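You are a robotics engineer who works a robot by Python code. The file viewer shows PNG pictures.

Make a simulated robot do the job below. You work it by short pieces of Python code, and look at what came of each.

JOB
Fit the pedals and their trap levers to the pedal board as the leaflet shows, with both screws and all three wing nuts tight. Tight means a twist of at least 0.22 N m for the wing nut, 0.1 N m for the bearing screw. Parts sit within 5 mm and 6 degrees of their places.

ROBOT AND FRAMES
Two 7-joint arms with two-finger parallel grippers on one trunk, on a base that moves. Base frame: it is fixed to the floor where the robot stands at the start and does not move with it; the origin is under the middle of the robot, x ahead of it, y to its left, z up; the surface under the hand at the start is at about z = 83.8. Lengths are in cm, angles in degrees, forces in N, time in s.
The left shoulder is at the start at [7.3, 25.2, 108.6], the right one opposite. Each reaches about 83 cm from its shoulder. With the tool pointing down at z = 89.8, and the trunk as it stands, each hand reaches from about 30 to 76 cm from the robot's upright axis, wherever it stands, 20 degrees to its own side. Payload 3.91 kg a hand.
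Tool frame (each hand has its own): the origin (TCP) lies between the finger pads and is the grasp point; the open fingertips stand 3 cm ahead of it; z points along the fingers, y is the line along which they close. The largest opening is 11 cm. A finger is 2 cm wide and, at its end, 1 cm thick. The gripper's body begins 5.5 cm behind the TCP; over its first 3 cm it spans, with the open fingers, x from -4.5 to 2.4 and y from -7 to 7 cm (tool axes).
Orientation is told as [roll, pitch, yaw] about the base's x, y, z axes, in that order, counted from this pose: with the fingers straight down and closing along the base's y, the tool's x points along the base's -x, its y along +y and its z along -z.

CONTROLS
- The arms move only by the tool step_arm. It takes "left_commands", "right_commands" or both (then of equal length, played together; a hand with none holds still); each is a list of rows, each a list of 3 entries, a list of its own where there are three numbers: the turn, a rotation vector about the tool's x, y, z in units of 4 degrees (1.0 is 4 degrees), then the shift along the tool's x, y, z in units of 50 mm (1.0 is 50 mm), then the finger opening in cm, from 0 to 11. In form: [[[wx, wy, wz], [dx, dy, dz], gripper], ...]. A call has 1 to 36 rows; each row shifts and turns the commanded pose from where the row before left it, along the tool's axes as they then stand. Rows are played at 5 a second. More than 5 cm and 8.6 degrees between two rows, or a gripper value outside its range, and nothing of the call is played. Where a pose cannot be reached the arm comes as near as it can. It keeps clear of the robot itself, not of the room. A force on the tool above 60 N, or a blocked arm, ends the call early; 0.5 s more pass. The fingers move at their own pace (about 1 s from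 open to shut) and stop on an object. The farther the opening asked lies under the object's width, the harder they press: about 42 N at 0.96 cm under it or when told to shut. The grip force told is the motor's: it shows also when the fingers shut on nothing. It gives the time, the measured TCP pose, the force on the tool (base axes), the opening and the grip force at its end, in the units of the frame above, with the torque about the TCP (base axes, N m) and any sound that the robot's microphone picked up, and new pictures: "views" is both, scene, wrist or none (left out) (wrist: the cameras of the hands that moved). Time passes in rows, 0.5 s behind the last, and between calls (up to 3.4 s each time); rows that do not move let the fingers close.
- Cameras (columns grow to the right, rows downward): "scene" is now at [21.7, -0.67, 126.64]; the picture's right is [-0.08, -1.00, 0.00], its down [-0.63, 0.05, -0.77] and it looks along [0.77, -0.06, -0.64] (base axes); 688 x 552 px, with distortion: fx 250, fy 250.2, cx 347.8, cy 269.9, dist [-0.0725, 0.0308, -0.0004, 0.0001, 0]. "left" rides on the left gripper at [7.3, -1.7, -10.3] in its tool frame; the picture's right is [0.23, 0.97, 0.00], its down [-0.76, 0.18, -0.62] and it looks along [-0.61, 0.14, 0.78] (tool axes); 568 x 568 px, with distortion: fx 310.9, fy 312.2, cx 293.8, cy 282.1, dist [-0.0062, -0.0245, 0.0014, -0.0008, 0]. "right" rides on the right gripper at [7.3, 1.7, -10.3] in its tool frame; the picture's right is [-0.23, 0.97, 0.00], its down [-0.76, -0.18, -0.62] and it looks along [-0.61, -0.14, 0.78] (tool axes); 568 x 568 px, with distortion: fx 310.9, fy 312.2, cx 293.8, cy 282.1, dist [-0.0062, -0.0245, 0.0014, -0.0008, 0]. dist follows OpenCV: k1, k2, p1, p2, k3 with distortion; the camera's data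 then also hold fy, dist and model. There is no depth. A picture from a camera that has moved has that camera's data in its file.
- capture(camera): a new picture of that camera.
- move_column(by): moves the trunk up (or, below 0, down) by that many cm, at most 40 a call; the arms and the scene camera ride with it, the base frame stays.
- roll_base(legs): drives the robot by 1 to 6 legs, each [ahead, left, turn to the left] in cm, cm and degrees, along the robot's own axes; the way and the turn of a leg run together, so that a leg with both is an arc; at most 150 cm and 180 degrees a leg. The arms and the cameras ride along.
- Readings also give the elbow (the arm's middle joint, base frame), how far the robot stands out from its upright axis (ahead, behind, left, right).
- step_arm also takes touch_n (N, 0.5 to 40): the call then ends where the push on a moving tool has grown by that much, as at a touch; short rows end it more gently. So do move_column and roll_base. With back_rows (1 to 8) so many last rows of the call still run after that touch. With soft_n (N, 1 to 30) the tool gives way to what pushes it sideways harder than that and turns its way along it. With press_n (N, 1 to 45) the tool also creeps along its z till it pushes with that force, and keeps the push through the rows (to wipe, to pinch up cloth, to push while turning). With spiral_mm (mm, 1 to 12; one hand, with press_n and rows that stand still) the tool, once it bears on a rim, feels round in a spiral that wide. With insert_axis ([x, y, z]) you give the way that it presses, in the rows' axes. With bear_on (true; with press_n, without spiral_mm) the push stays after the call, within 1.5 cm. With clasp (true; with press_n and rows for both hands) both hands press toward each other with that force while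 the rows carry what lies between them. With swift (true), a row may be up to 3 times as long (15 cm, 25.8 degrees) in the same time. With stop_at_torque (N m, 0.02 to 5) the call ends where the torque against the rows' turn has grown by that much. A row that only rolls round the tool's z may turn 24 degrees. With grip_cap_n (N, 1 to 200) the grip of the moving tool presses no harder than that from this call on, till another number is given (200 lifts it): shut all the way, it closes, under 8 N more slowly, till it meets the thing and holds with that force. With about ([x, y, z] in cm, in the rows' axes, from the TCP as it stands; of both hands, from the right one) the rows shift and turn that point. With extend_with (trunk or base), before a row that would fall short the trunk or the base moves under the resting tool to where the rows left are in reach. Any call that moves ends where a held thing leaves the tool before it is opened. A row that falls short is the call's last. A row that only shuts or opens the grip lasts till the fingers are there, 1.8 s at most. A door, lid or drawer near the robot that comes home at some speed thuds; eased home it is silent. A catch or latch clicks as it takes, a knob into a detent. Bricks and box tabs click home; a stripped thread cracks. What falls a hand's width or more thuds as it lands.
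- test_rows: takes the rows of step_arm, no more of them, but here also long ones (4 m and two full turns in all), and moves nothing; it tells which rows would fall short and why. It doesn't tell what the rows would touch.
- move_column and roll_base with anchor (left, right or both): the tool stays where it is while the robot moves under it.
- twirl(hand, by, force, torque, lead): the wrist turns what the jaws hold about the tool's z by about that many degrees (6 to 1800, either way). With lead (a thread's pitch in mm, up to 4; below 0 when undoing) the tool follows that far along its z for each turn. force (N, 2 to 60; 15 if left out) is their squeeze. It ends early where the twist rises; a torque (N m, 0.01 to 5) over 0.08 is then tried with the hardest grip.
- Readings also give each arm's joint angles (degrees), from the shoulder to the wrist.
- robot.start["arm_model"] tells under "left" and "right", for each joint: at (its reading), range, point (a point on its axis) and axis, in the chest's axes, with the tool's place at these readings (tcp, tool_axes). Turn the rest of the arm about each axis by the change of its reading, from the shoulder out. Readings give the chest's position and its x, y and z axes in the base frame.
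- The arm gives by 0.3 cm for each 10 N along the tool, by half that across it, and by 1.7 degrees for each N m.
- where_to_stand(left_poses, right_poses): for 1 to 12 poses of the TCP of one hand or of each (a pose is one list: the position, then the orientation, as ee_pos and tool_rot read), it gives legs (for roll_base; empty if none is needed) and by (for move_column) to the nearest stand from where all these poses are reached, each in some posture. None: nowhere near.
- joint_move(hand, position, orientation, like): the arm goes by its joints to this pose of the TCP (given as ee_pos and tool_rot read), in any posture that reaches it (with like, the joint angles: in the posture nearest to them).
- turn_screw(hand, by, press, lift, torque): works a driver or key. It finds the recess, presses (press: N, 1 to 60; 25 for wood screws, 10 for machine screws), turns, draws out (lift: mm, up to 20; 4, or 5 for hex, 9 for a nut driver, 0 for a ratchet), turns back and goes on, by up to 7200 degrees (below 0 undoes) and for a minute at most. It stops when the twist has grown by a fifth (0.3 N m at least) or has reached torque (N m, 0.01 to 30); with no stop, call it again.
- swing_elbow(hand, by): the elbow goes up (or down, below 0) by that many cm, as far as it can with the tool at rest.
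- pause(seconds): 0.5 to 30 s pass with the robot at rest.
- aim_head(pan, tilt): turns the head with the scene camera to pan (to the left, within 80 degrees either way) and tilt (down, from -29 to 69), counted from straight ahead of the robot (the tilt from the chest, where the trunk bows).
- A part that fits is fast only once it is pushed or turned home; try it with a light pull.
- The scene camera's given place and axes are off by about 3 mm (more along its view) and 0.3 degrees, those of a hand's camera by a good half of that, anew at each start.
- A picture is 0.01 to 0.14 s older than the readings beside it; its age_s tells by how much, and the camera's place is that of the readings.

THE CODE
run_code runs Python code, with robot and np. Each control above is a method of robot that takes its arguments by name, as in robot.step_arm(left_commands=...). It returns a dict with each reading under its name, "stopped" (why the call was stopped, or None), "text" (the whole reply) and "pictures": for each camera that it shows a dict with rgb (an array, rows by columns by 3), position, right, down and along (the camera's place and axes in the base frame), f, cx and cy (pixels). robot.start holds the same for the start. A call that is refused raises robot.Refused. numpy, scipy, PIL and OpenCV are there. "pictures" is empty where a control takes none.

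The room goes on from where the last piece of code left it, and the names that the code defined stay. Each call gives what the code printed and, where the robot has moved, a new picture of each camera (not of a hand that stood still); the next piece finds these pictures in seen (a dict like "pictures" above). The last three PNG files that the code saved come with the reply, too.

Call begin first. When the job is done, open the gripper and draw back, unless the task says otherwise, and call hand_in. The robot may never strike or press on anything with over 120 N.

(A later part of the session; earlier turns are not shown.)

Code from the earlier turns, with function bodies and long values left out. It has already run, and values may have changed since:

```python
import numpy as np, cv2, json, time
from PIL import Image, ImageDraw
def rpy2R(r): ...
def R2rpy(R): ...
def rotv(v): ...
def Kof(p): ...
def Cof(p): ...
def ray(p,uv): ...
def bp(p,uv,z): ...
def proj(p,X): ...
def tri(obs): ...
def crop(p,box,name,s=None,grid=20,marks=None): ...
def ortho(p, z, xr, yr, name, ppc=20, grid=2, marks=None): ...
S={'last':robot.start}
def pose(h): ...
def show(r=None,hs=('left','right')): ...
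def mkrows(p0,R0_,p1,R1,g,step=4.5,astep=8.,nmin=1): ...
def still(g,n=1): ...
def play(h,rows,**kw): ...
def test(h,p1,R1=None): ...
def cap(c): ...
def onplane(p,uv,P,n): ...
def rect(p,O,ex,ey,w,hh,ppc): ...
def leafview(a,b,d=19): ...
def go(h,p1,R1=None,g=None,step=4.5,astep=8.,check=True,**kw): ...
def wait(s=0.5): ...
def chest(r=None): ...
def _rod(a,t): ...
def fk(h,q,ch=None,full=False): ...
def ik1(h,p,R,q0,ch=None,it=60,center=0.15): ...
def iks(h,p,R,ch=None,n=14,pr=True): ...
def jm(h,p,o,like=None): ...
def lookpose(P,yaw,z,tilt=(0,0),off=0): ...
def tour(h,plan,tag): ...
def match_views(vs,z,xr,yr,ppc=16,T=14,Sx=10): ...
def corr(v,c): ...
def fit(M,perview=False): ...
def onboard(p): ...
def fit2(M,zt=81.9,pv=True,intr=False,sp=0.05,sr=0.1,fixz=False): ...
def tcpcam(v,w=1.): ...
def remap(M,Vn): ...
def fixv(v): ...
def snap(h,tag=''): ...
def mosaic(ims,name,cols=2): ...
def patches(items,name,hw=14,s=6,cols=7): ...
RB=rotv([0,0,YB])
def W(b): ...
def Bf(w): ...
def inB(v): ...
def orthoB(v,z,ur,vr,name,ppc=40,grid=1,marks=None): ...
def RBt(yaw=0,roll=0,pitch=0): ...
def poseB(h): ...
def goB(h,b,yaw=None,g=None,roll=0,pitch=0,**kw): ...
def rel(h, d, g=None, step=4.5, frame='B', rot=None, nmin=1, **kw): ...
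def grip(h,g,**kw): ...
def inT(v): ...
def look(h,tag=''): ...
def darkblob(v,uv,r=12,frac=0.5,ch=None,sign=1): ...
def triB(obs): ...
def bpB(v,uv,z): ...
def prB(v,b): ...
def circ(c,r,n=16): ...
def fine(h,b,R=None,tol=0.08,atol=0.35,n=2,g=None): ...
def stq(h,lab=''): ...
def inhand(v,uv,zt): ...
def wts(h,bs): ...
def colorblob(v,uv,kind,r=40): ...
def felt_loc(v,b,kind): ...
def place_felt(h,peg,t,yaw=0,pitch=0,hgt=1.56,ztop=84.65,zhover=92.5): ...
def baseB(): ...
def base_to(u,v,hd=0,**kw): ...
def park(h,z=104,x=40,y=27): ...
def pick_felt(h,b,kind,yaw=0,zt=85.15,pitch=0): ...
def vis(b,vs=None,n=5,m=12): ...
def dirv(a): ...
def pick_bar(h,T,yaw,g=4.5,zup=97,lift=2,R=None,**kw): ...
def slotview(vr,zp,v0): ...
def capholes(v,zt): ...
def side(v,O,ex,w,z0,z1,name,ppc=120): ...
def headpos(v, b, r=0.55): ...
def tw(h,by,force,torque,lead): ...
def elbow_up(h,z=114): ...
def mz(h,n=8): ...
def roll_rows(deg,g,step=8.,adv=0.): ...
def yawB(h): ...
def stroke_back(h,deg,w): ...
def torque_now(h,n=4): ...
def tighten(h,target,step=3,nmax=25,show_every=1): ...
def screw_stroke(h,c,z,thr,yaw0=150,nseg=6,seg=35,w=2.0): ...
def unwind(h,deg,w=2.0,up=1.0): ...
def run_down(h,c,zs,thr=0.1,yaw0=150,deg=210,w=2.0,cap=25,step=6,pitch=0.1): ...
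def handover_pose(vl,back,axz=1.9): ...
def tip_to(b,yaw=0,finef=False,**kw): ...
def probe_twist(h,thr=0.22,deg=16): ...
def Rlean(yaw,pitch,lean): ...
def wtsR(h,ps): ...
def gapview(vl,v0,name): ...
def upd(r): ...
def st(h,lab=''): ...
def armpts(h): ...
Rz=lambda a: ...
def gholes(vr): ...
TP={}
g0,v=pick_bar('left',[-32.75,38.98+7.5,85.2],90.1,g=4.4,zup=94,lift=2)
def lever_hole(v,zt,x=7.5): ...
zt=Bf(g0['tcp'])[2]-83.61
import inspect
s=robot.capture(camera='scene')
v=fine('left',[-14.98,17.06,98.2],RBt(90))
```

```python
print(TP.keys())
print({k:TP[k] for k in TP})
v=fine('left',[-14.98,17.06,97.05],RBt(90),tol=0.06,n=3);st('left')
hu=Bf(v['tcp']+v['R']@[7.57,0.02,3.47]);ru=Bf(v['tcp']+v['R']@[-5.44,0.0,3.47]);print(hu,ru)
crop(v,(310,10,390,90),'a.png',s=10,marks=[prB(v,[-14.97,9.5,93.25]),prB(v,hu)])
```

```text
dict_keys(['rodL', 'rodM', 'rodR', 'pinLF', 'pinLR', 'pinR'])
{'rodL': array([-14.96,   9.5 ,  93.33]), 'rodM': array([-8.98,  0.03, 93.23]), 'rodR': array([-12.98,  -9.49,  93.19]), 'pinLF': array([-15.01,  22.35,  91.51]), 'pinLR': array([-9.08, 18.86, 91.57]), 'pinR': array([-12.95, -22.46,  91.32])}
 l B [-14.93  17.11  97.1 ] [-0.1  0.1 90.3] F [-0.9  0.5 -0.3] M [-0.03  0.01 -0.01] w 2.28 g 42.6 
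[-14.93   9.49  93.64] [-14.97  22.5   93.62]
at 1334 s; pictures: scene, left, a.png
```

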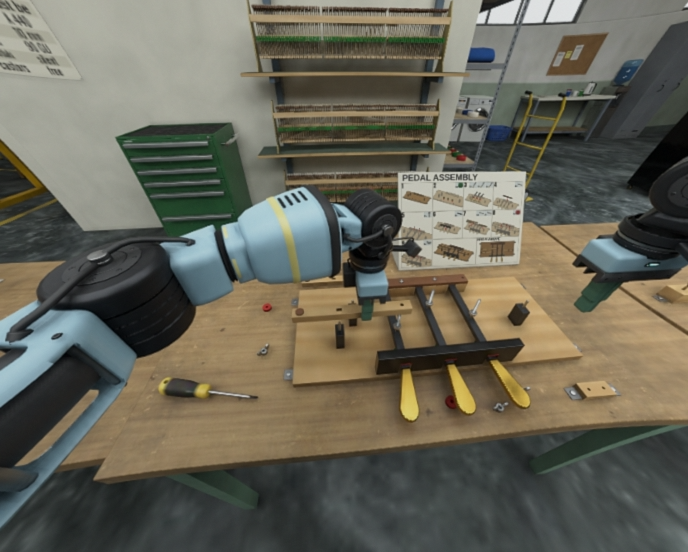

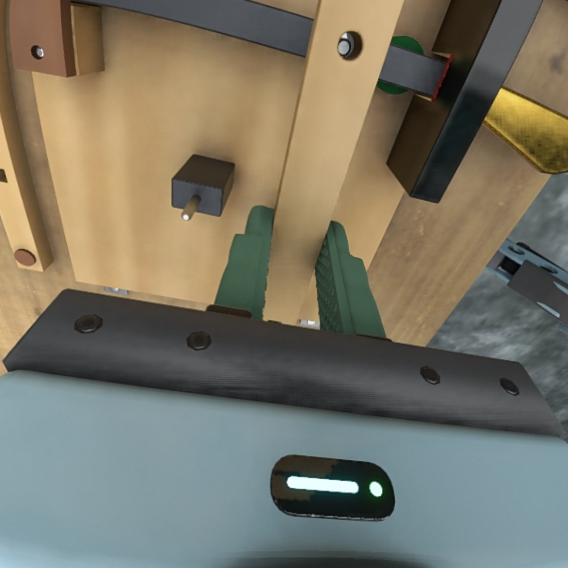

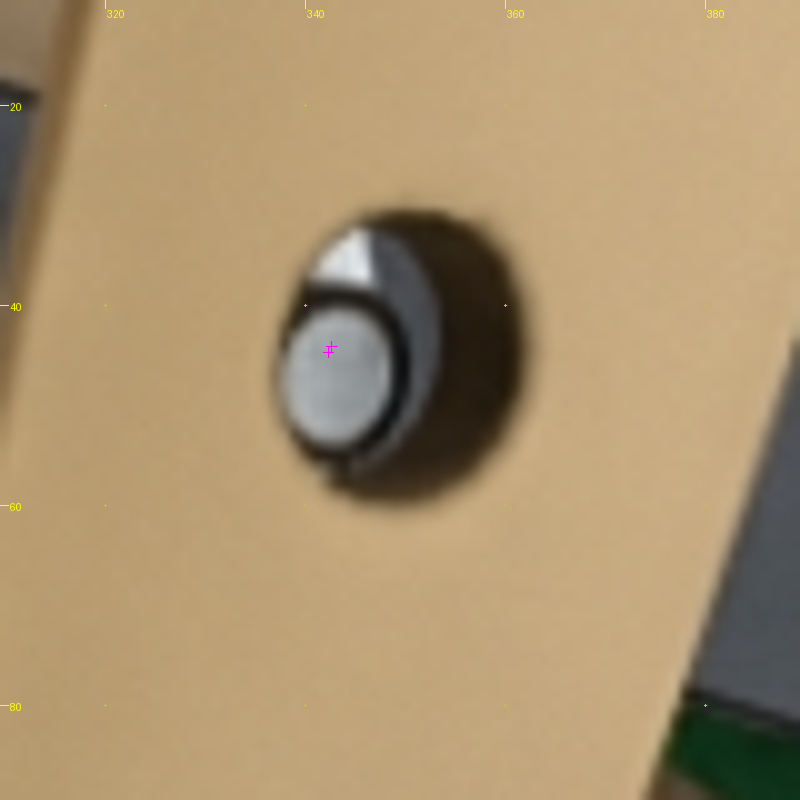

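```python
rel('left',[-0.02,0.07,0])
r=rel('left',[0,0,-1.7],step=0.15,touch_n=5);st('left')
v=look('left');print(Bf(v['tcp']+v['R']@[7.57,0.02,3.47]),Bf(v['tcp']+v['R']@[-5.44,0.0,3.47]))
crop(v,(310,10,390,90),'a.png',s=10)
```

```text
l B [-14.91  17.09  95.5 ] [-0.1  0.1 90.3] F [-0.3 -0.3  0. ] M [-0.06  0.   -0.03] w 2.28 g 41.7 
[-14.91   9.56  91.97] [-14.96  22.57  91.94]
at 1338 s; pictures: scene, left, a.png
```

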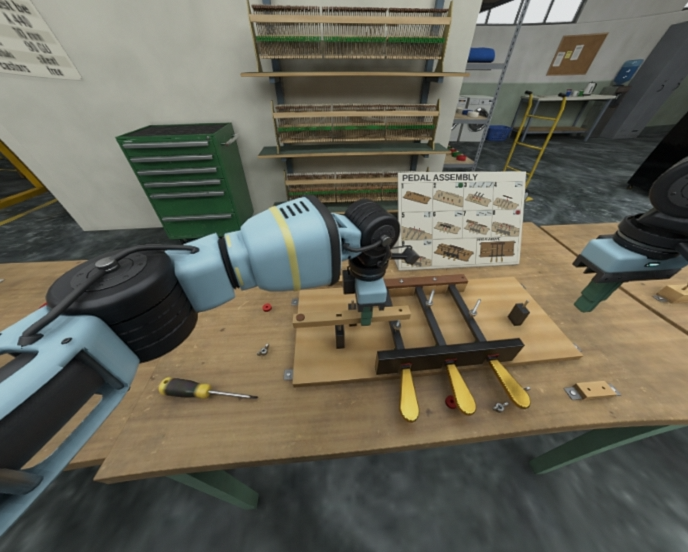

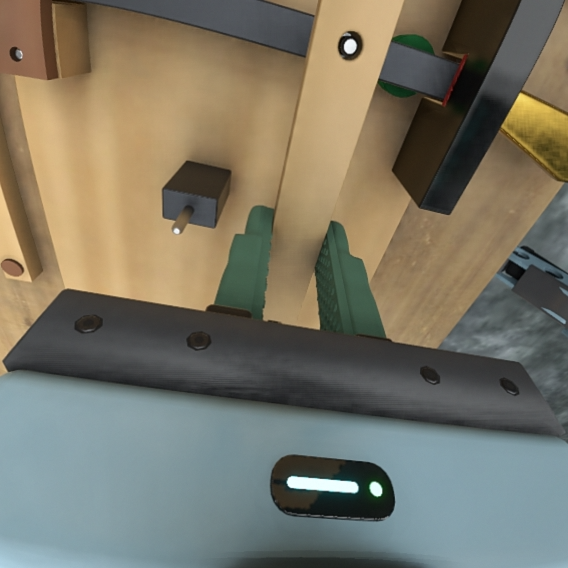

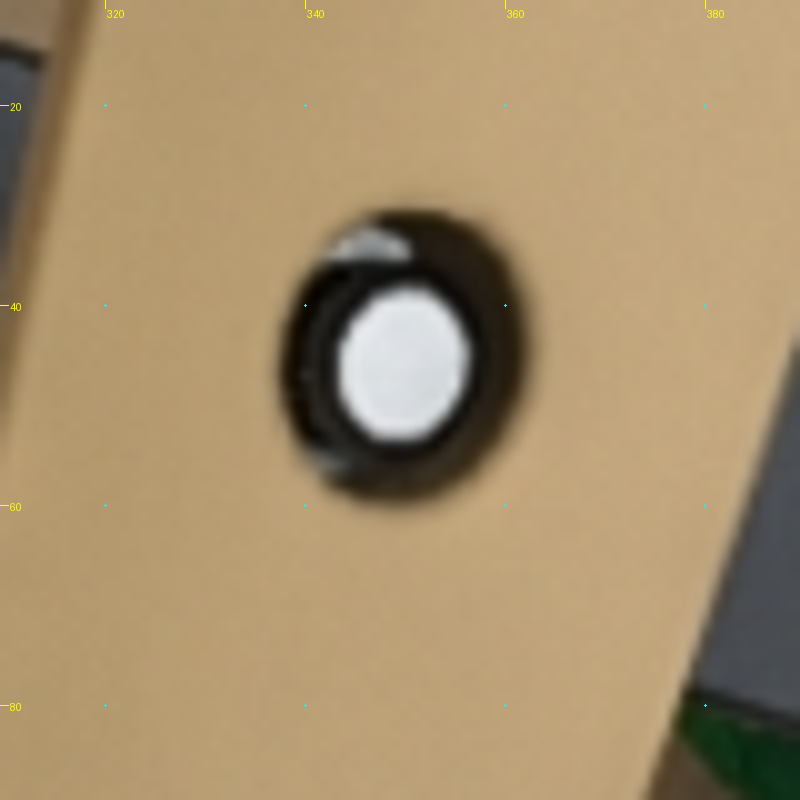

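```python
r=rel('left',[0,0,-1.2],step=0.12,touch_n=5);st('left')
if not r['stopped']:
    r=rel('left',[0,0,-1.9],step=0.25,touch_n=5);st('left')
if not r['stopped']:
    r=rel('left',[0,0,-0.6],step=0.08,touch_n=3);st('left')
v=look('left');print(Bf(v['tcp']+v['R']@[7.57,0.02,3.47]),Bf(v['tcp']+v['R']@[-5.44,0.0,3.47]))
```

```text
l B [-14.93  17.04  94.17] [-0.1  0.1 90.3] F [ 0.1  0.2 -1.2] M [-0.02 -0.01 -0.01] w 2.28 g 41.7 
 l B [-14.97  17.02  92.23] [-0.1  0.1 90.3] F [-0.5 -0.1 -0.8] M [-0.    0.03  0.  ] w 2.28 g 42.1 
STOP stopped in row 4 (left hand): the force on the tool changed by as much as was asked; the commanded pose now lies on the row's line, as far along as the tool got
 l B [-14.97  17.01  92.21] [-0.1  0.  90.3] F [ 0.1 -0.1  0.1] M [0.08 0.04 0.01] w 2.28 g 42.0 
[-14.92   9.48  88.78] [-14.97  22.49  88.78]
at 1344 s; pictures: scene, left
```

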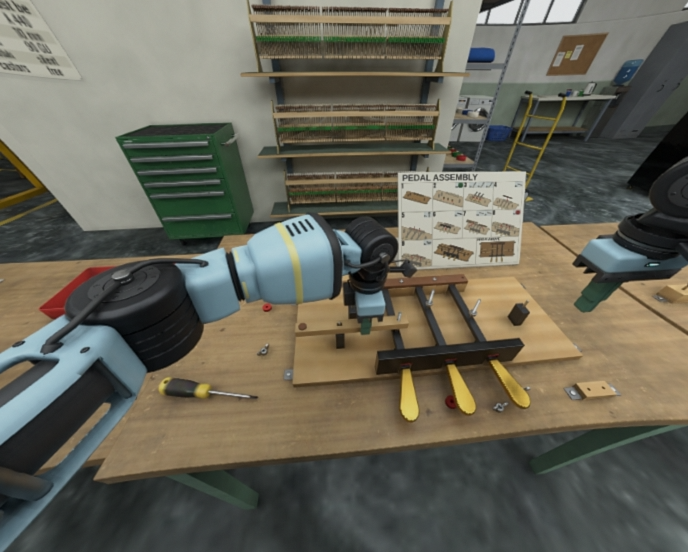

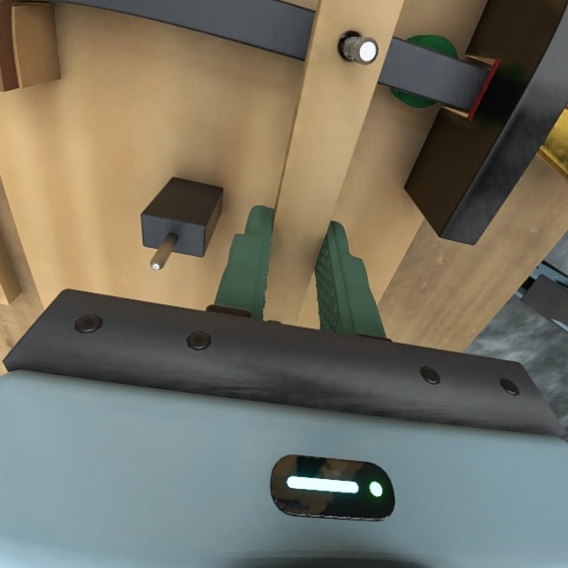

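```python
grip('left',3.8);st('left')
rel('left',[0,0,9],step=1.5)
goB('left',[-15,30,104],90)
v=look('left');orthoB(v,90.5,(-22,-4),(4,36),'a.png',ppc=30)
```

```text
l B [-14.97  17.01  92.21] [-0.1  0.  90.3] F [-1.1 -0.6  0.2] M [-0.01  0.02 -0.01] w 3.79 g 0.2
at 1348 s; pictures: scene, left, a.png
```

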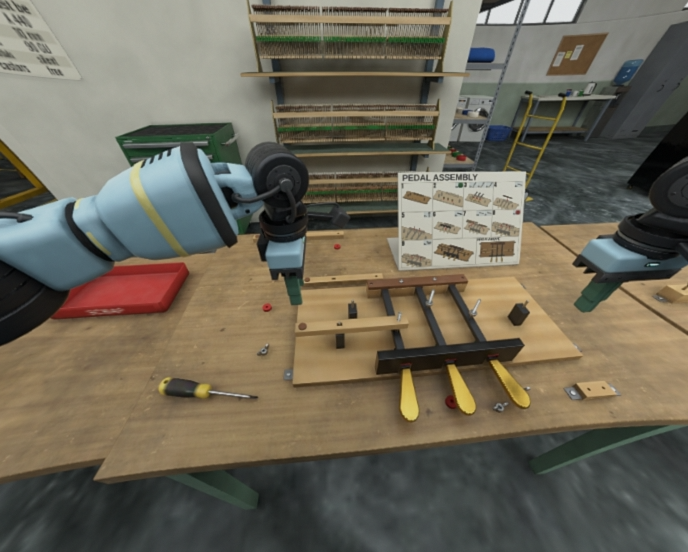

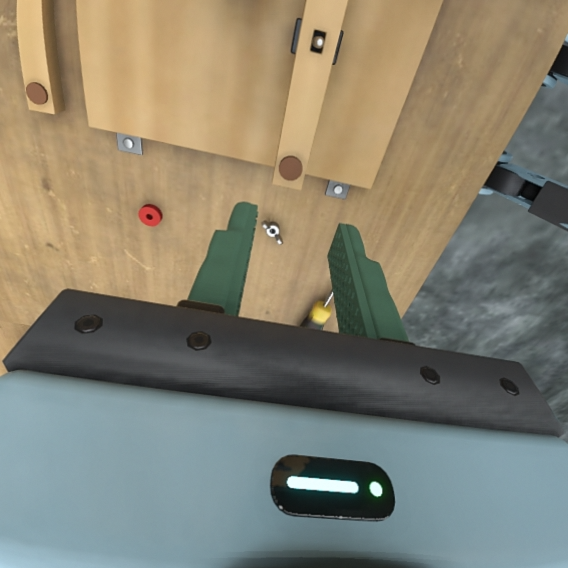

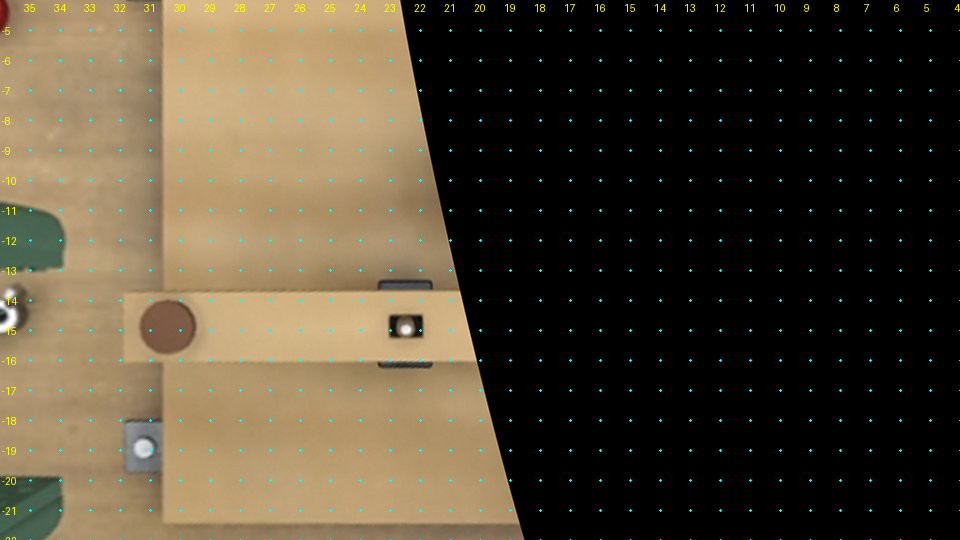

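```python
park('right',z=106,x=38,y=30)
goB('left',[-20,32,105],90)
base_to(-56,2,0);print(baseB());st('left');st('right')
print(test('left',W([7,17,85.1]),RBt(90)))
goB('left',[6.8,17,97],90,g=4.5)
v=look('left');VL2=[v]
orthoB(v,83.6,(0,13),(4,26),'a.png',ppc=45)
print(S['last']['left_joints'] if 'left_joints' in S['last'] else S['last'].keys())
```

```text
base [-56.1    2.01  -0.13] None ['stops so far: 1']
[-56.1    2.01  -0.13]
 l B [ -8.27   9.93 104.9 ] [-0.3  0.1 90.3] F [-0.3 -0.1 -0.3] M [-0.03 -0.   -0.01] w 3.79 g 0.0 
 r B [-18.15 -27.9  106.16] [-0.1  0.  -0.1] F [0.2 0.  0.2] M [-0.01 -0.08  0.01] w 0.0 g 30.5 
every row is in reach
dict_keys(['stopped', 'text', 'time_s', 'left_ee_pos', 'left_tool_rot', 'left_force', 'left_mean force', 'left_moment', 'left_grip_width', 'left_grasp_force', 'left_joint angles', 'left_elbow', 'right_ee_pos', 'right_tool_rot', 'right_force', 'right_mean force', 'right_moment', 'right_grip_width', 'right_grasp_force', 'right_joint angles', 'right_elbow', 'trunk travel left (down, up)', 'robot x, y, heading', 'stands out', 'chest position', 'chest axes', 'head pan, tilt', 'stops so far', 'pictures'])
at 1355 s; pictures: scene, right, left, a.png
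```

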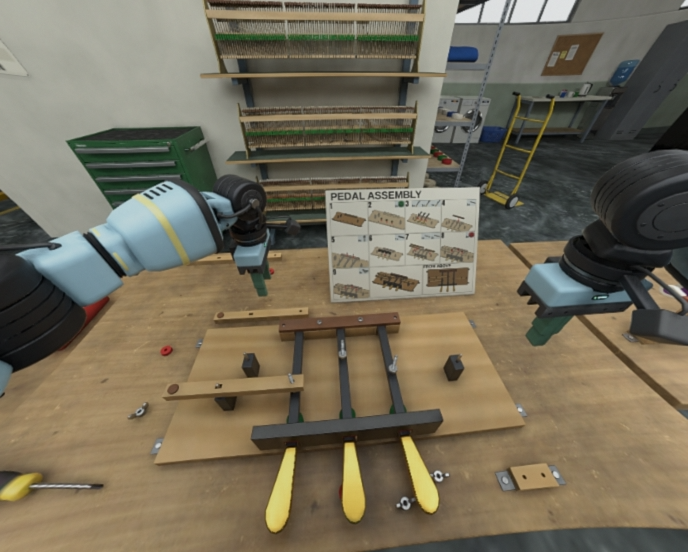

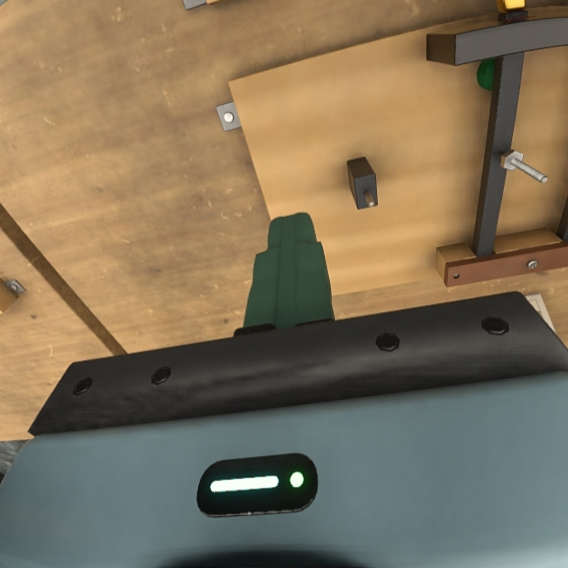

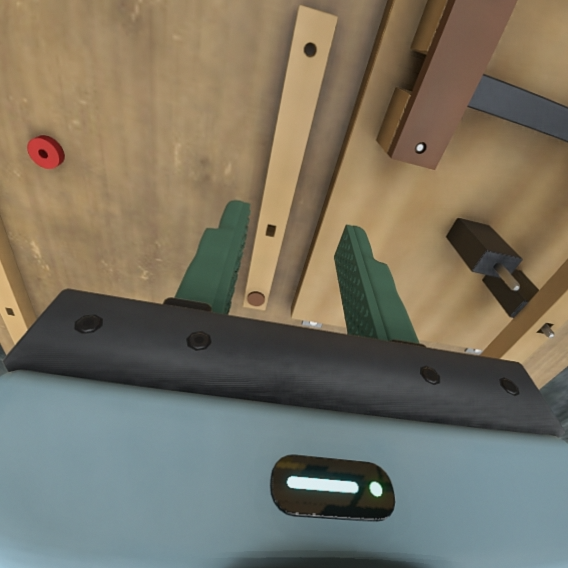

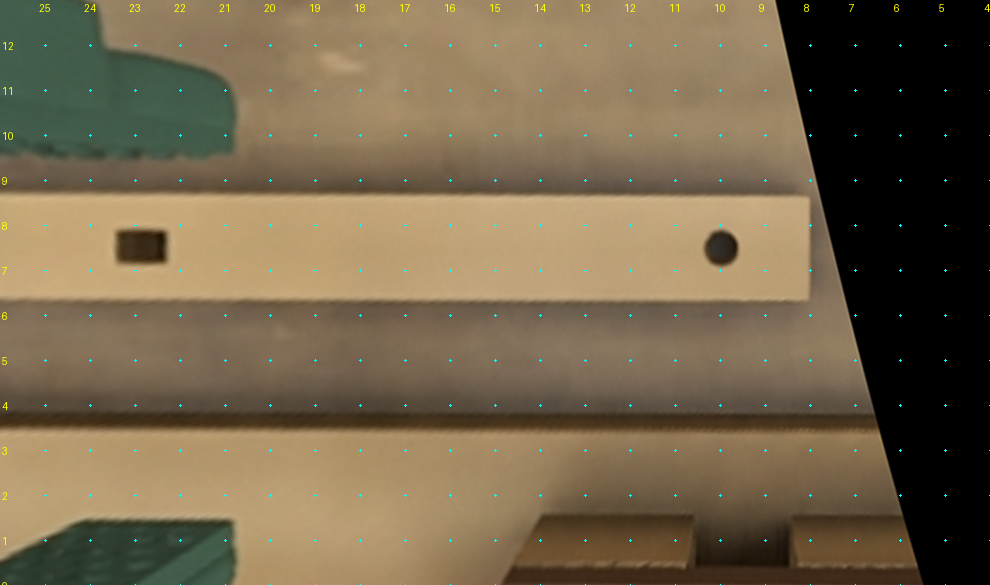

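```python
g0,v=pick_bar('left',[7.51,17.5,85.25],90,g=4.2,zup=92,lift=2)
zt=Bf(g0['tcp'])[2]-83.6;print('zt',zt)
print(lever_hole(g0,zt),lever_hole(v,zt))
print(S['last']['left_joint angles'])
print([ (j['range']) for j in robot.start['arm_model']['left']['joints']] if 'joints' in robot.start['arm_model']['left'] else robot.start['arm_model']['left'].keys())
```

```text
[ 7.48 17.51 85.32] [ 7.51 17.5  85.25]
 l B [ 7.54 17.52 85.38] [ 0.1  0.  90.1] F [ 0.6 -0.5  0.8] M [ 0.02 -0.01  0.02] w 4.2 g 0.0 
grip l B [ 7.53 17.52 85.37] [ 0.1  0.  90.2] F [ 0.1  0.5 -0.5] M [0.01 0.02 0.03] w 2.3 g 41.7 
lift l B [ 7.55 17.47 87.28] [ 0.1  0.  90.1] F [-0.   0.3 -0.5] M [-0.03 -0.01  0.  ] w 2.3 g 41.5 
zt 1.7123646697265968
(array([7.53, 0.04, 1.71]), np.float64(27.278726810944764), array([350.15,  46.84])) (array([7.53, 0.05, 1.71]), np.float64(27.489410139184855), array([350.26,  46.75]))
[104.6, 17.4, -89.3, 55.9, -96.5, 82.9, -51.0]
dict_keys(['at', 'range', 'point', 'axis', 'slides', 'tcp', 'tool_axes'])
at 1362 s; pictures: scene, left
```

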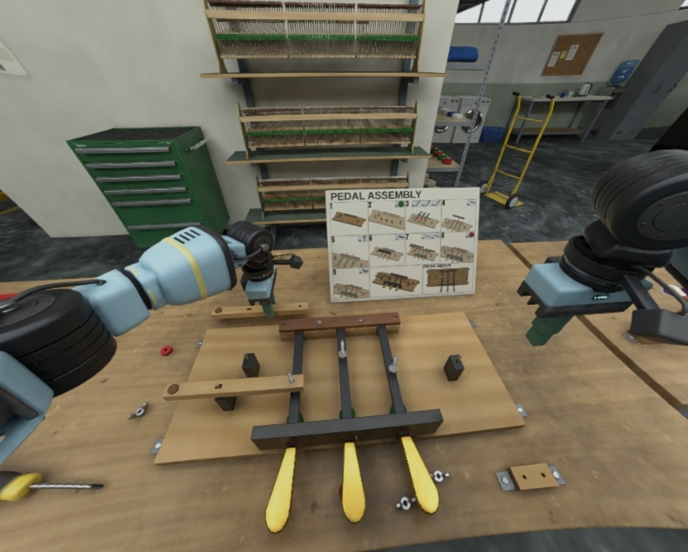

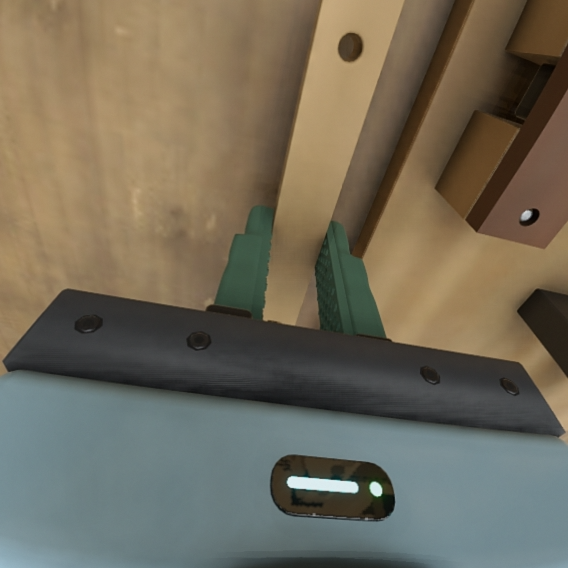

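```python
print(robot.start['arm_model']['left']['range'])
goB('left',[7.5,17.5,102],90,step=3)
goB('left',[-15,15,103],90,step=3)
print(S['last']['left_joint angles'])
goB('left',[-15,15,103],180,astep=6)
print(S['last']['left_joint angles'])
print(test('left',W([-15,15,103]),RBt(270)))
print(test('left',W([-13,-17,92.1]),RBt(270)))
```

```text
[[-66.0, 170.0], [-23.0, 147.0], [-147.0, 147.0], [2.0, 144.0], [-164.0, 164.0], [-115.0, 115.0], [-172.0, 172.0]]
[117.8, 37.0, -82.9, 119.0, -83.2, 96.7, -7.3]
[121.1, 36.7, -86.2, 118.8, -81.7, 94.4, 82.5]
every row is in reach
left hand would fall short: row 4 (row 4: the arm would meet the robot's body; short by 1.8 cm and 5.0 degrees; no clear posture reaches the last pose from here; it does with the base -7.1 cm ahead and -7.1 to the left; it does with the tool turned by [-12.0, -9.0, 0.0] degrees about the base axes; with extend_with the robot looks for a place from which the rows are in reach)
at 1369 s; pictures: scene, left
```

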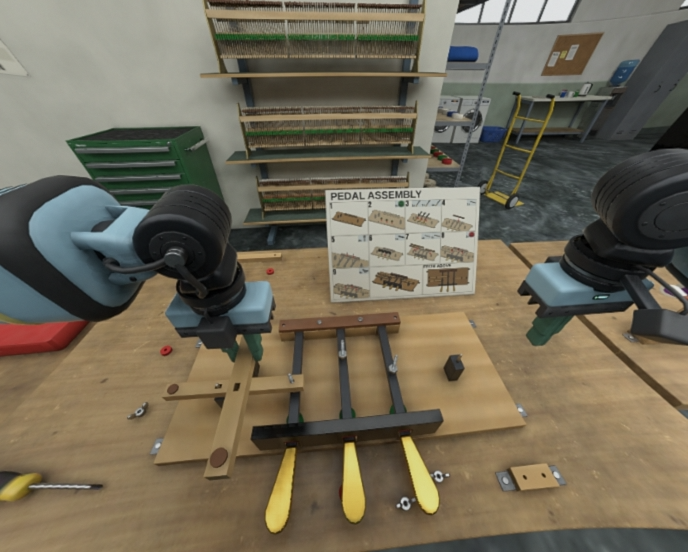

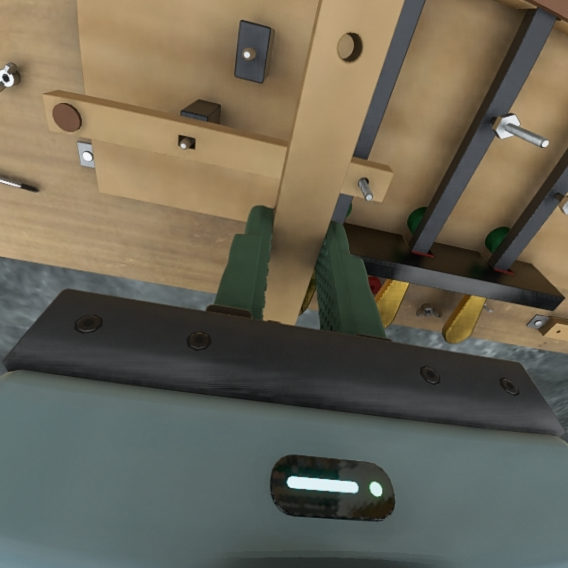

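```python
print(S['last']['head pan, tilt'])
hp=S['last']['head pan, tilt']
r=robot.aim_head(pan=-60,tilt=45);Image.fromarray(r['pictures']['scene']['rgb']).save('a.png')
r=robot.aim_head(pan=hp[0],tilt=hp[1])
```

```text
[-4.9, 40.1]
at 1372 s; pictures: scene, a.png
```

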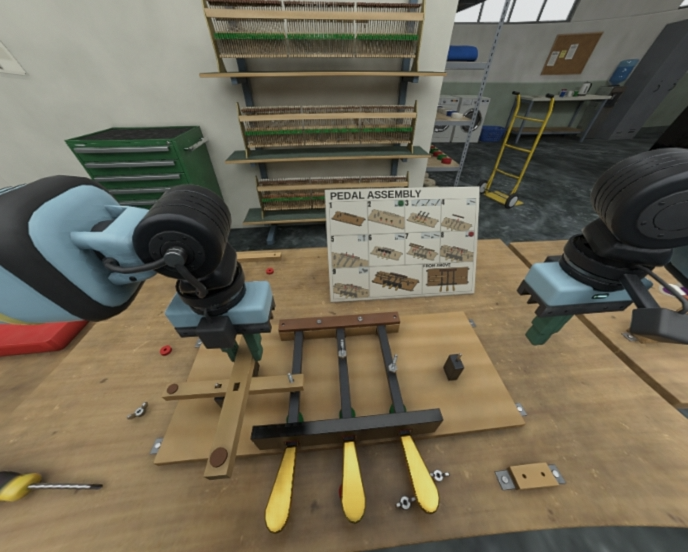

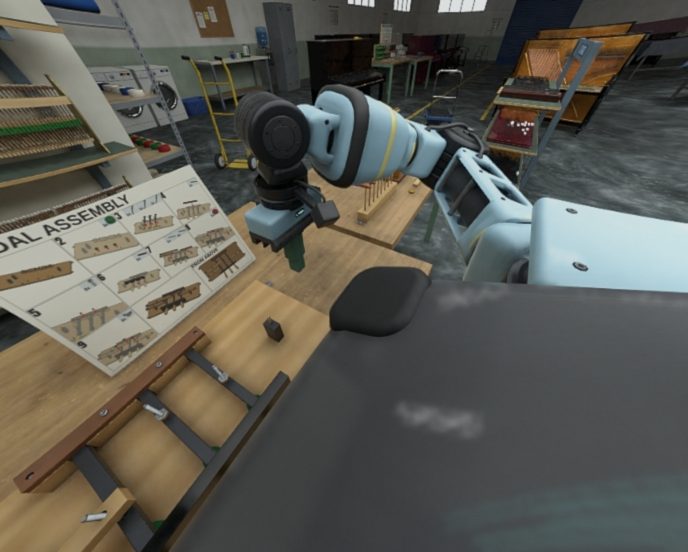

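```python
base_to(-66,-22,8);print(baseB());st('left');st('right')
goB('left',[-13,-17,102],200,step=3,astep=6)
print(S['last']['left_joint angles'])
print(test('left',W([-13,-17,92.1]),RBt(270)))
goB('left',[-13,-17,101],270,step=3,astep=6)
print(S['last']['left_joint angles']);st('left')
```

```text
base [-65.76 -22.14   7.97] None ['stops so far: 1']
[-65.76 -22.14   7.97]
 l B [-27.1   -3.58 103.08] [  -0.2    0.  -172.1] F [-0.2 -0.1  0. ] M [ 0.   -0.04 -0.01] w 2.3 g 42.0 
 r B [-24.19 -46.45 106.11] [-0.2  0.1  7.9] F [-1.2  1.   0. ] M [-0.02  0.02  0.01] w 0.0 g 30.5 
[119.5, 4.6, -88.3, 73.0, -86.0, 93.6, 80.4]
every row is in reach
[120.4, 4.8, -91.1, 73.3, -84.3, 90.8, 150.9]
 l B [-12.85 -16.98 101.08] [  0.1  -0.3 -89.6] F [0.7 0.4 0. ] M [ 0.03  0.   -0.02] w 2.3 g 42.0
at 1380 s; pictures: scene, right, left
```

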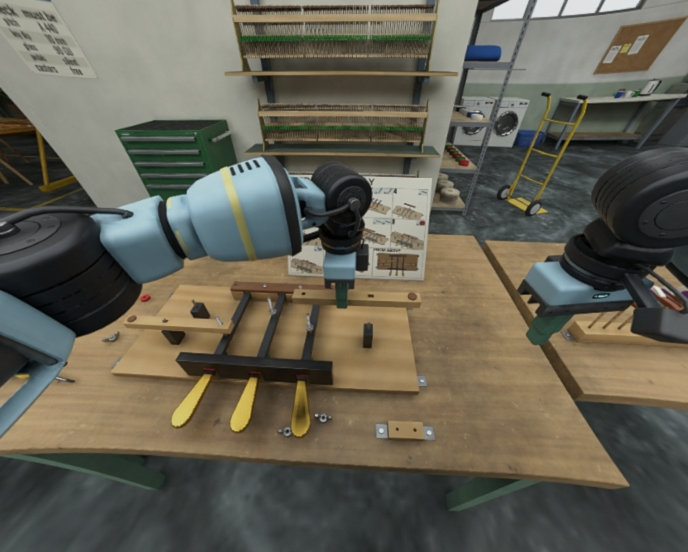

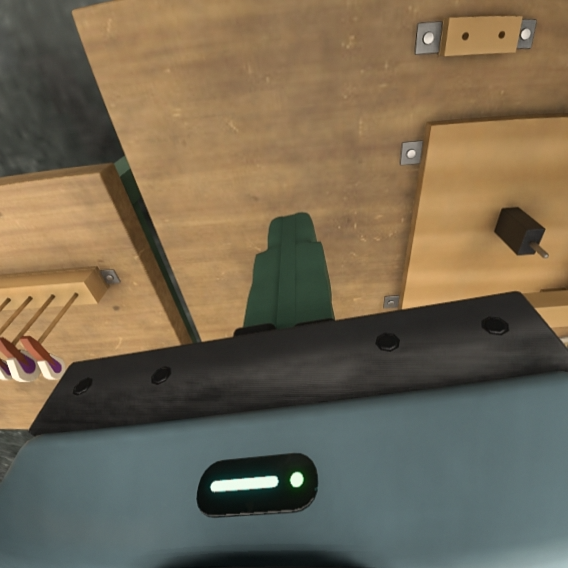

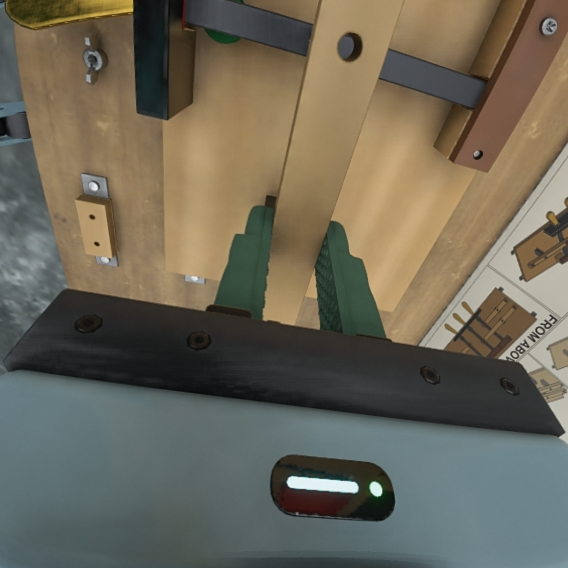

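```python
def lever_hover(h,rod,hole,yaw,zu=93.6,R=None):
    R=RBt(yaw) if R is None else R
    off=RB.T@R@np.array(hole,float)
    T=np.array([rod[0],rod[1],zu])-off
    go(h,W(T+[0,0,0.5]),R,step=2)
    v=fine(h,T,R,tol=0.06,atol=0.3,n=3);st(h)
    hu=Bf(v['tcp']+v['R']@np.array(hole,float));print('hole underside',hu)
    p=prB(v,hu);x,y=int(p[0]),int(p[1])
    crop(v,(x-35,y-40,x+45,y+40),'a.png',s=10,marks=[prB(v,rod),p])
    return v
v=lever_hover('left',[-12.98,-9.49,93.25],[7.53,0.04,3.5],270)
print(Bf(v['tcp']+v['R']@[-5.47,0.0,3.5]))
```

```text
l B [-12.95 -17.03  97.13] [  0.   -0.2 -90.1] F [-0.7  0.2 -0.7] M [ 0.05  0.01 -0.01] w 2.3 g 41.6 
hole underside [-13.    -9.49  93.61]
[-13.07 -22.49  93.65]
at 1383 s; pictures: scene, left, a.png
```

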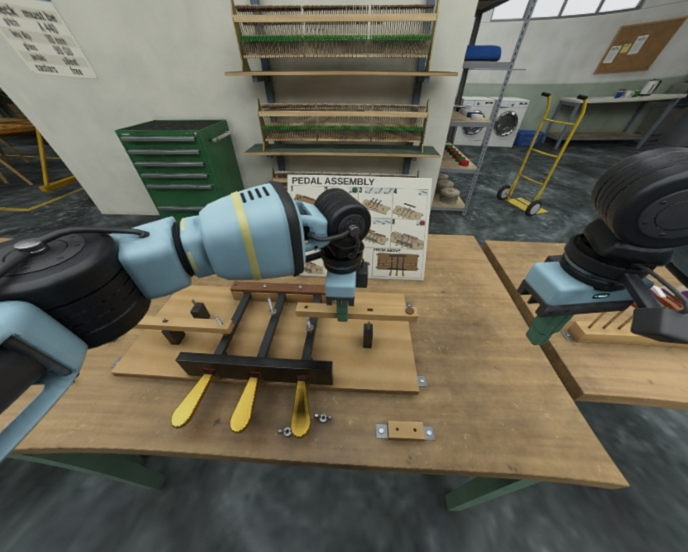

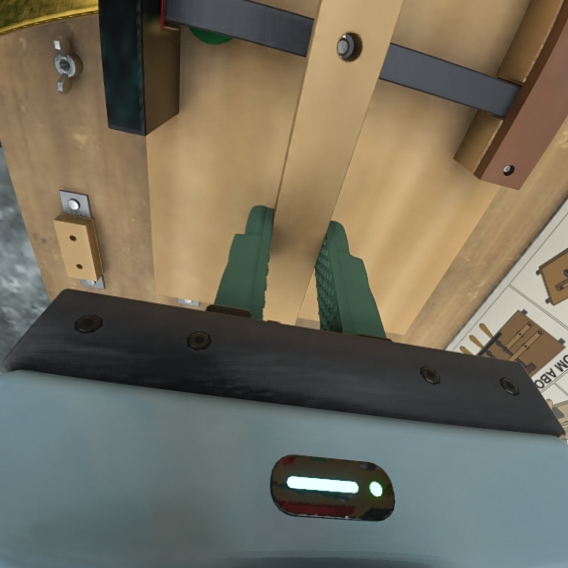

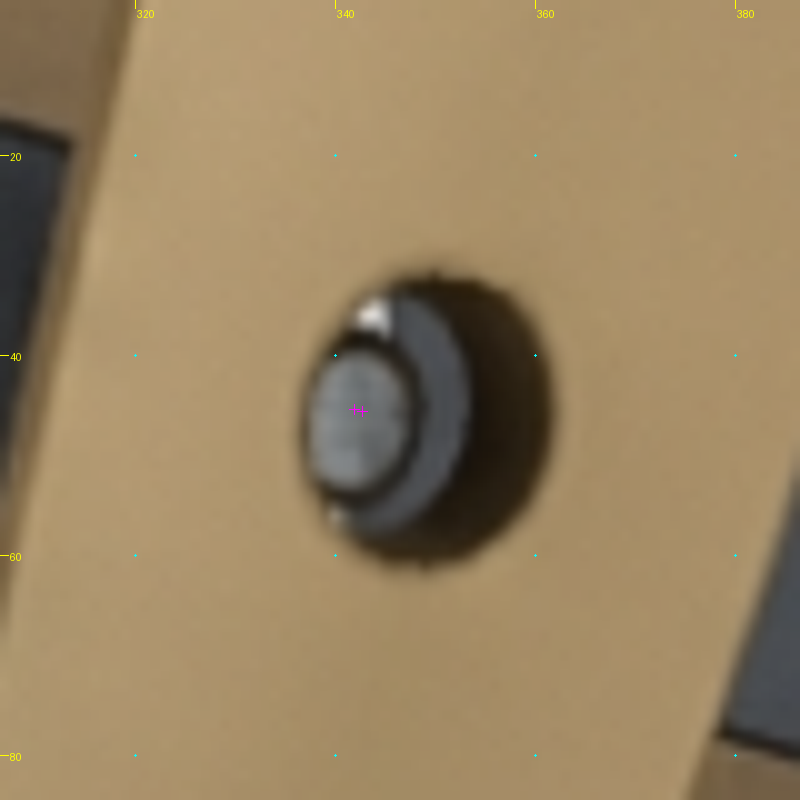

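```python
r=rel('left',[0,0,-1.6],step=0.15,touch_n=5);st('left')
H2=np.array([7.53,0.04,3.5]);Q2=np.array([-5.47,0.04,3.5])
ps=[]
for i in range(3):
    v=look('left');ps.append([Bf(v['tcp']+v['R']@H2),Bf(v['tcp']+v['R']@Q2)])
print(np.mean(ps,0))
crop(v,(310,10,390,90),'a.png',s=10)
```

```text
l B [-13.01 -16.93  95.39] [  0.2  -0.1 -90. ] F [-1.  -0.2 -1.1] M [0.03 0.03 0.01] w 2.3 g 41.5 
[[-12.93  -9.36  91.86]
 [-12.94 -22.36  91.88]]
at 1388 s; pictures: scene, left, a.png
```

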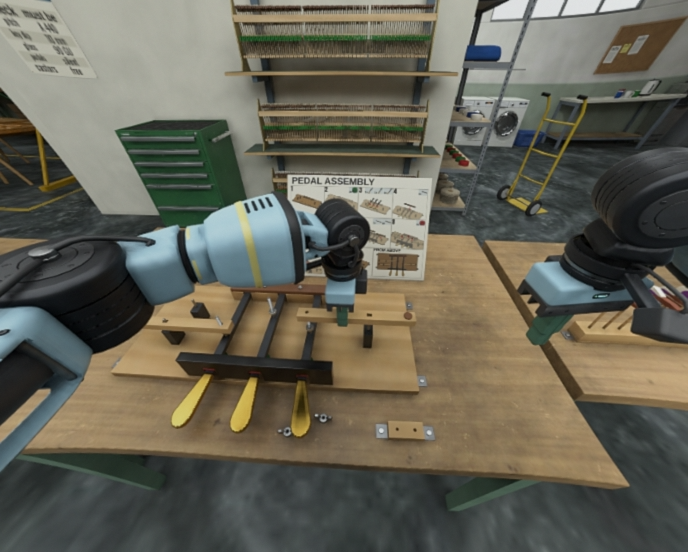

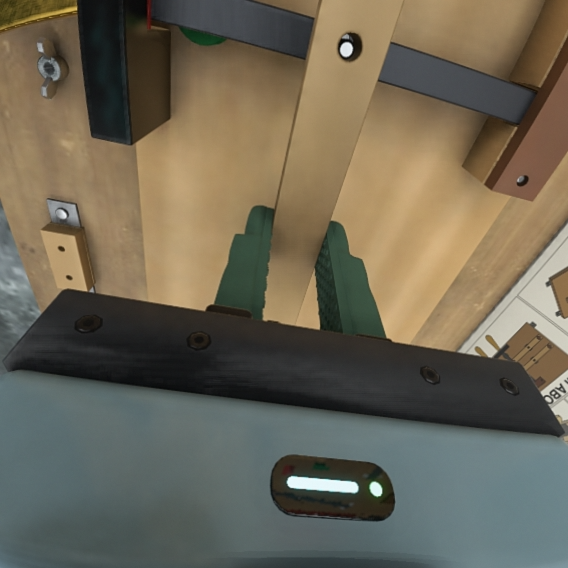

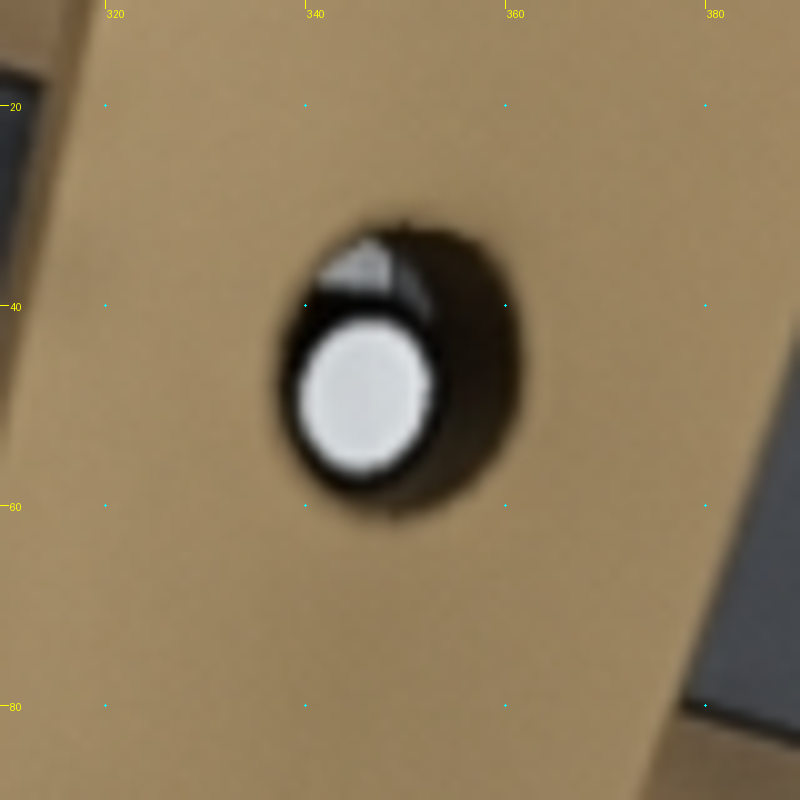

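```python
rel('left',[-0.05,-0.07,0])
r=rel('left',[0,0,-1.2],step=0.12,touch_n=5);st('left')
if not r['stopped']:
    r=rel('left',[0,0,-1.7],step=0.25,touch_n=5);st('left')
if not r['stopped']:
    r=rel('left',[0,0,-0.7],step=0.08,touch_n=3);st('left')
v=look('left');print(Bf(v['tcp']+v['R']@H2),Bf(v['tcp']+v['R']@Q2))
```

```text
l B [-12.95 -17.08  94.32] [ -0.2   0.1 -89.8] F [ 2.4 -0.2  0.4] M [-0.05 -0.08  0.16] w 2.3 g 42.0 
 l B [-12.9  -17.09  92.63] [ -0.3   0.1 -89.9] F [2.1 0.1 0.1] M [-0.04 -0.09  0.12] w 2.3 g 41.9 
STOP stopped in row 7 (left hand): the force on the tool changed by as much as was asked; the commanded pose now lies on the row's line, as far along as the tool got
 l B [-12.96 -17.15  92.4 ] [ -0.2   0.  -89.8] F [ 0.1 -0.5  0.7] M [-0.    0.01  0.04] w 2.3 g 41.9 
[-12.97  -9.55  88.89] [-12.93 -22.54  88.89]
at 1394 s; pictures: scene, left
```

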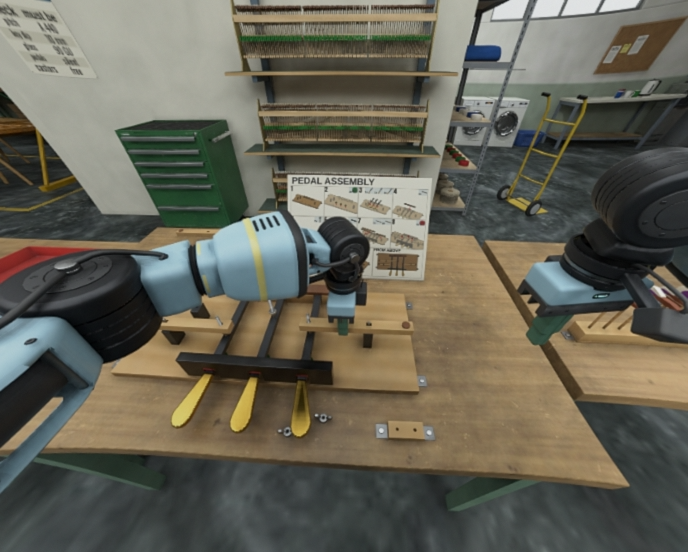

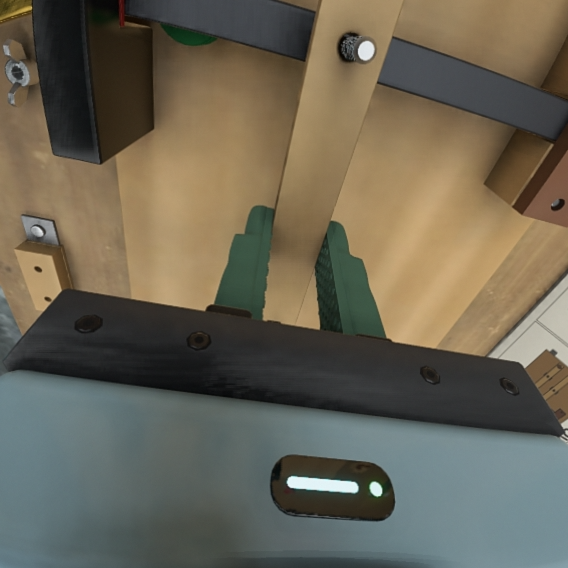

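```python
grip('left',4.2);st('left')
rel('left',[0,0,9],step=1.5)
goB('left',[-13,-27,103],270)
v=look('left');orthoB(v,90.5,(-20,-6),(-35,-15),'a.png',ppc=40)
goB('left',[-28,-17,100],270)
v=look('left');WN=[v];orthoB(v,82.5,(-38,-24),(-20,4),'b.png',ppc=40)
```

```text
l B [-12.98 -17.15  92.4 ] [ -0.1   0.  -90.1] F [ 0.5  1.  -0.4] M [ 0.01 -0.01 -0.04] w 4.19 g 0.0
at 1400 s; pictures: scene, left, a.png, b.png
```

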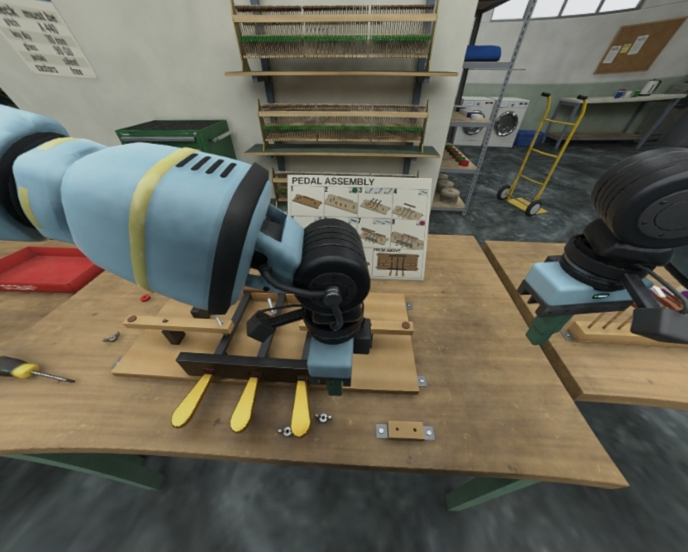

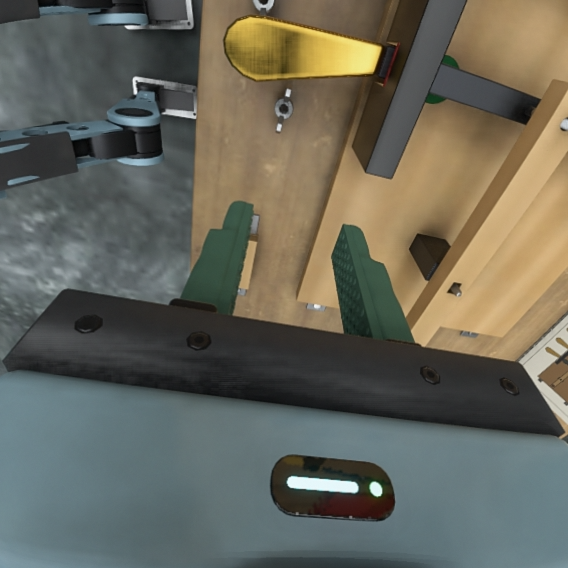

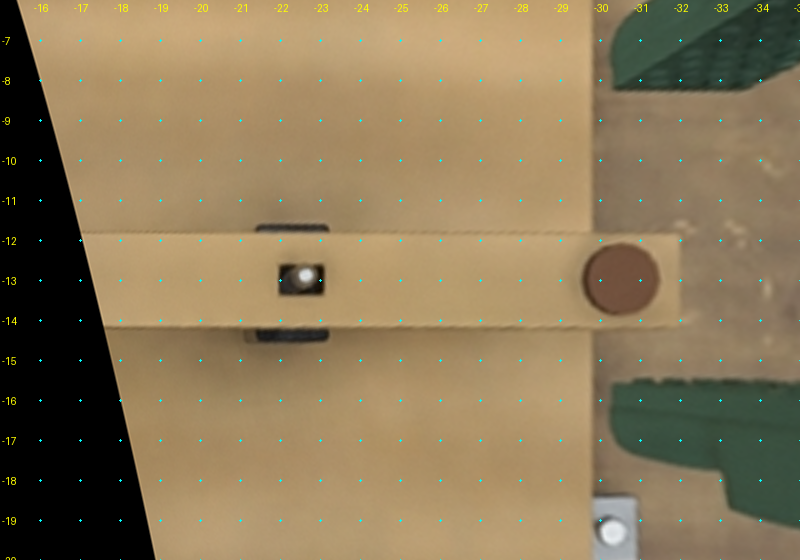

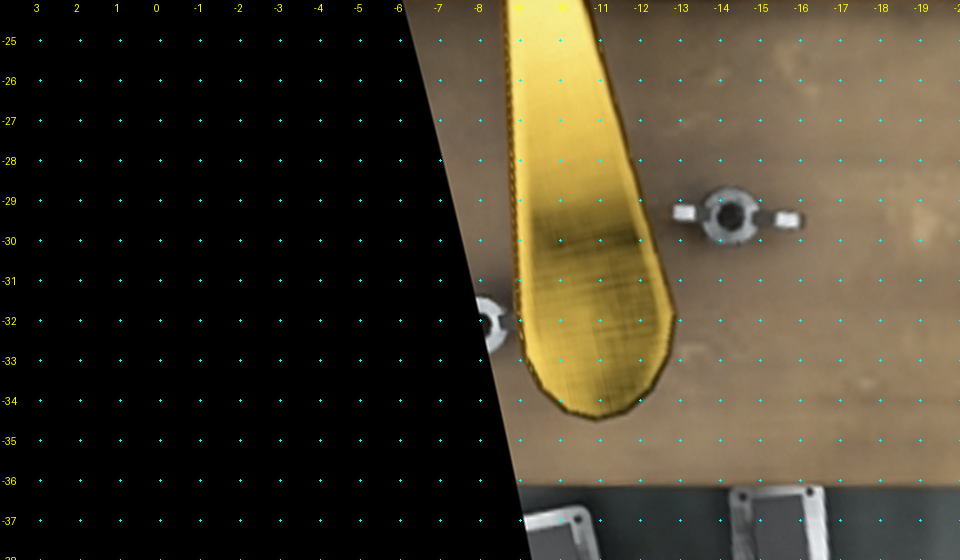

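```python
goB('left',[-22,-5,105],180)
goB('left',[-22,5,105],90)
print(S['last']['stands out'],S['last']['trunk travel left (down, up)'],S['last']['chest position'],S['last']['chest axes'])
r=robot.move_column(by=4);upd(r)
print(S['last']['stands out'],S['last']['trunk travel left (down, up)'],S['last']['chest position'],S['last']['chest axes'])
def pose6(b,R):
    from scipy.spatial.transform import Rotation as Ro
    return None
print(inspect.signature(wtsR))
```

```text
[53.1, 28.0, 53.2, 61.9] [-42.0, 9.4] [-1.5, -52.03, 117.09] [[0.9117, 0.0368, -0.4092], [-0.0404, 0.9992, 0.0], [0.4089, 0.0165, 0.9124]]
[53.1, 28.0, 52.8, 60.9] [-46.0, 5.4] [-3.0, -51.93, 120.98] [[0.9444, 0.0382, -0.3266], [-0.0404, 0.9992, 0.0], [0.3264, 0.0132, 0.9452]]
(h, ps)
at 1407 s; pictures: scene, right, left
```

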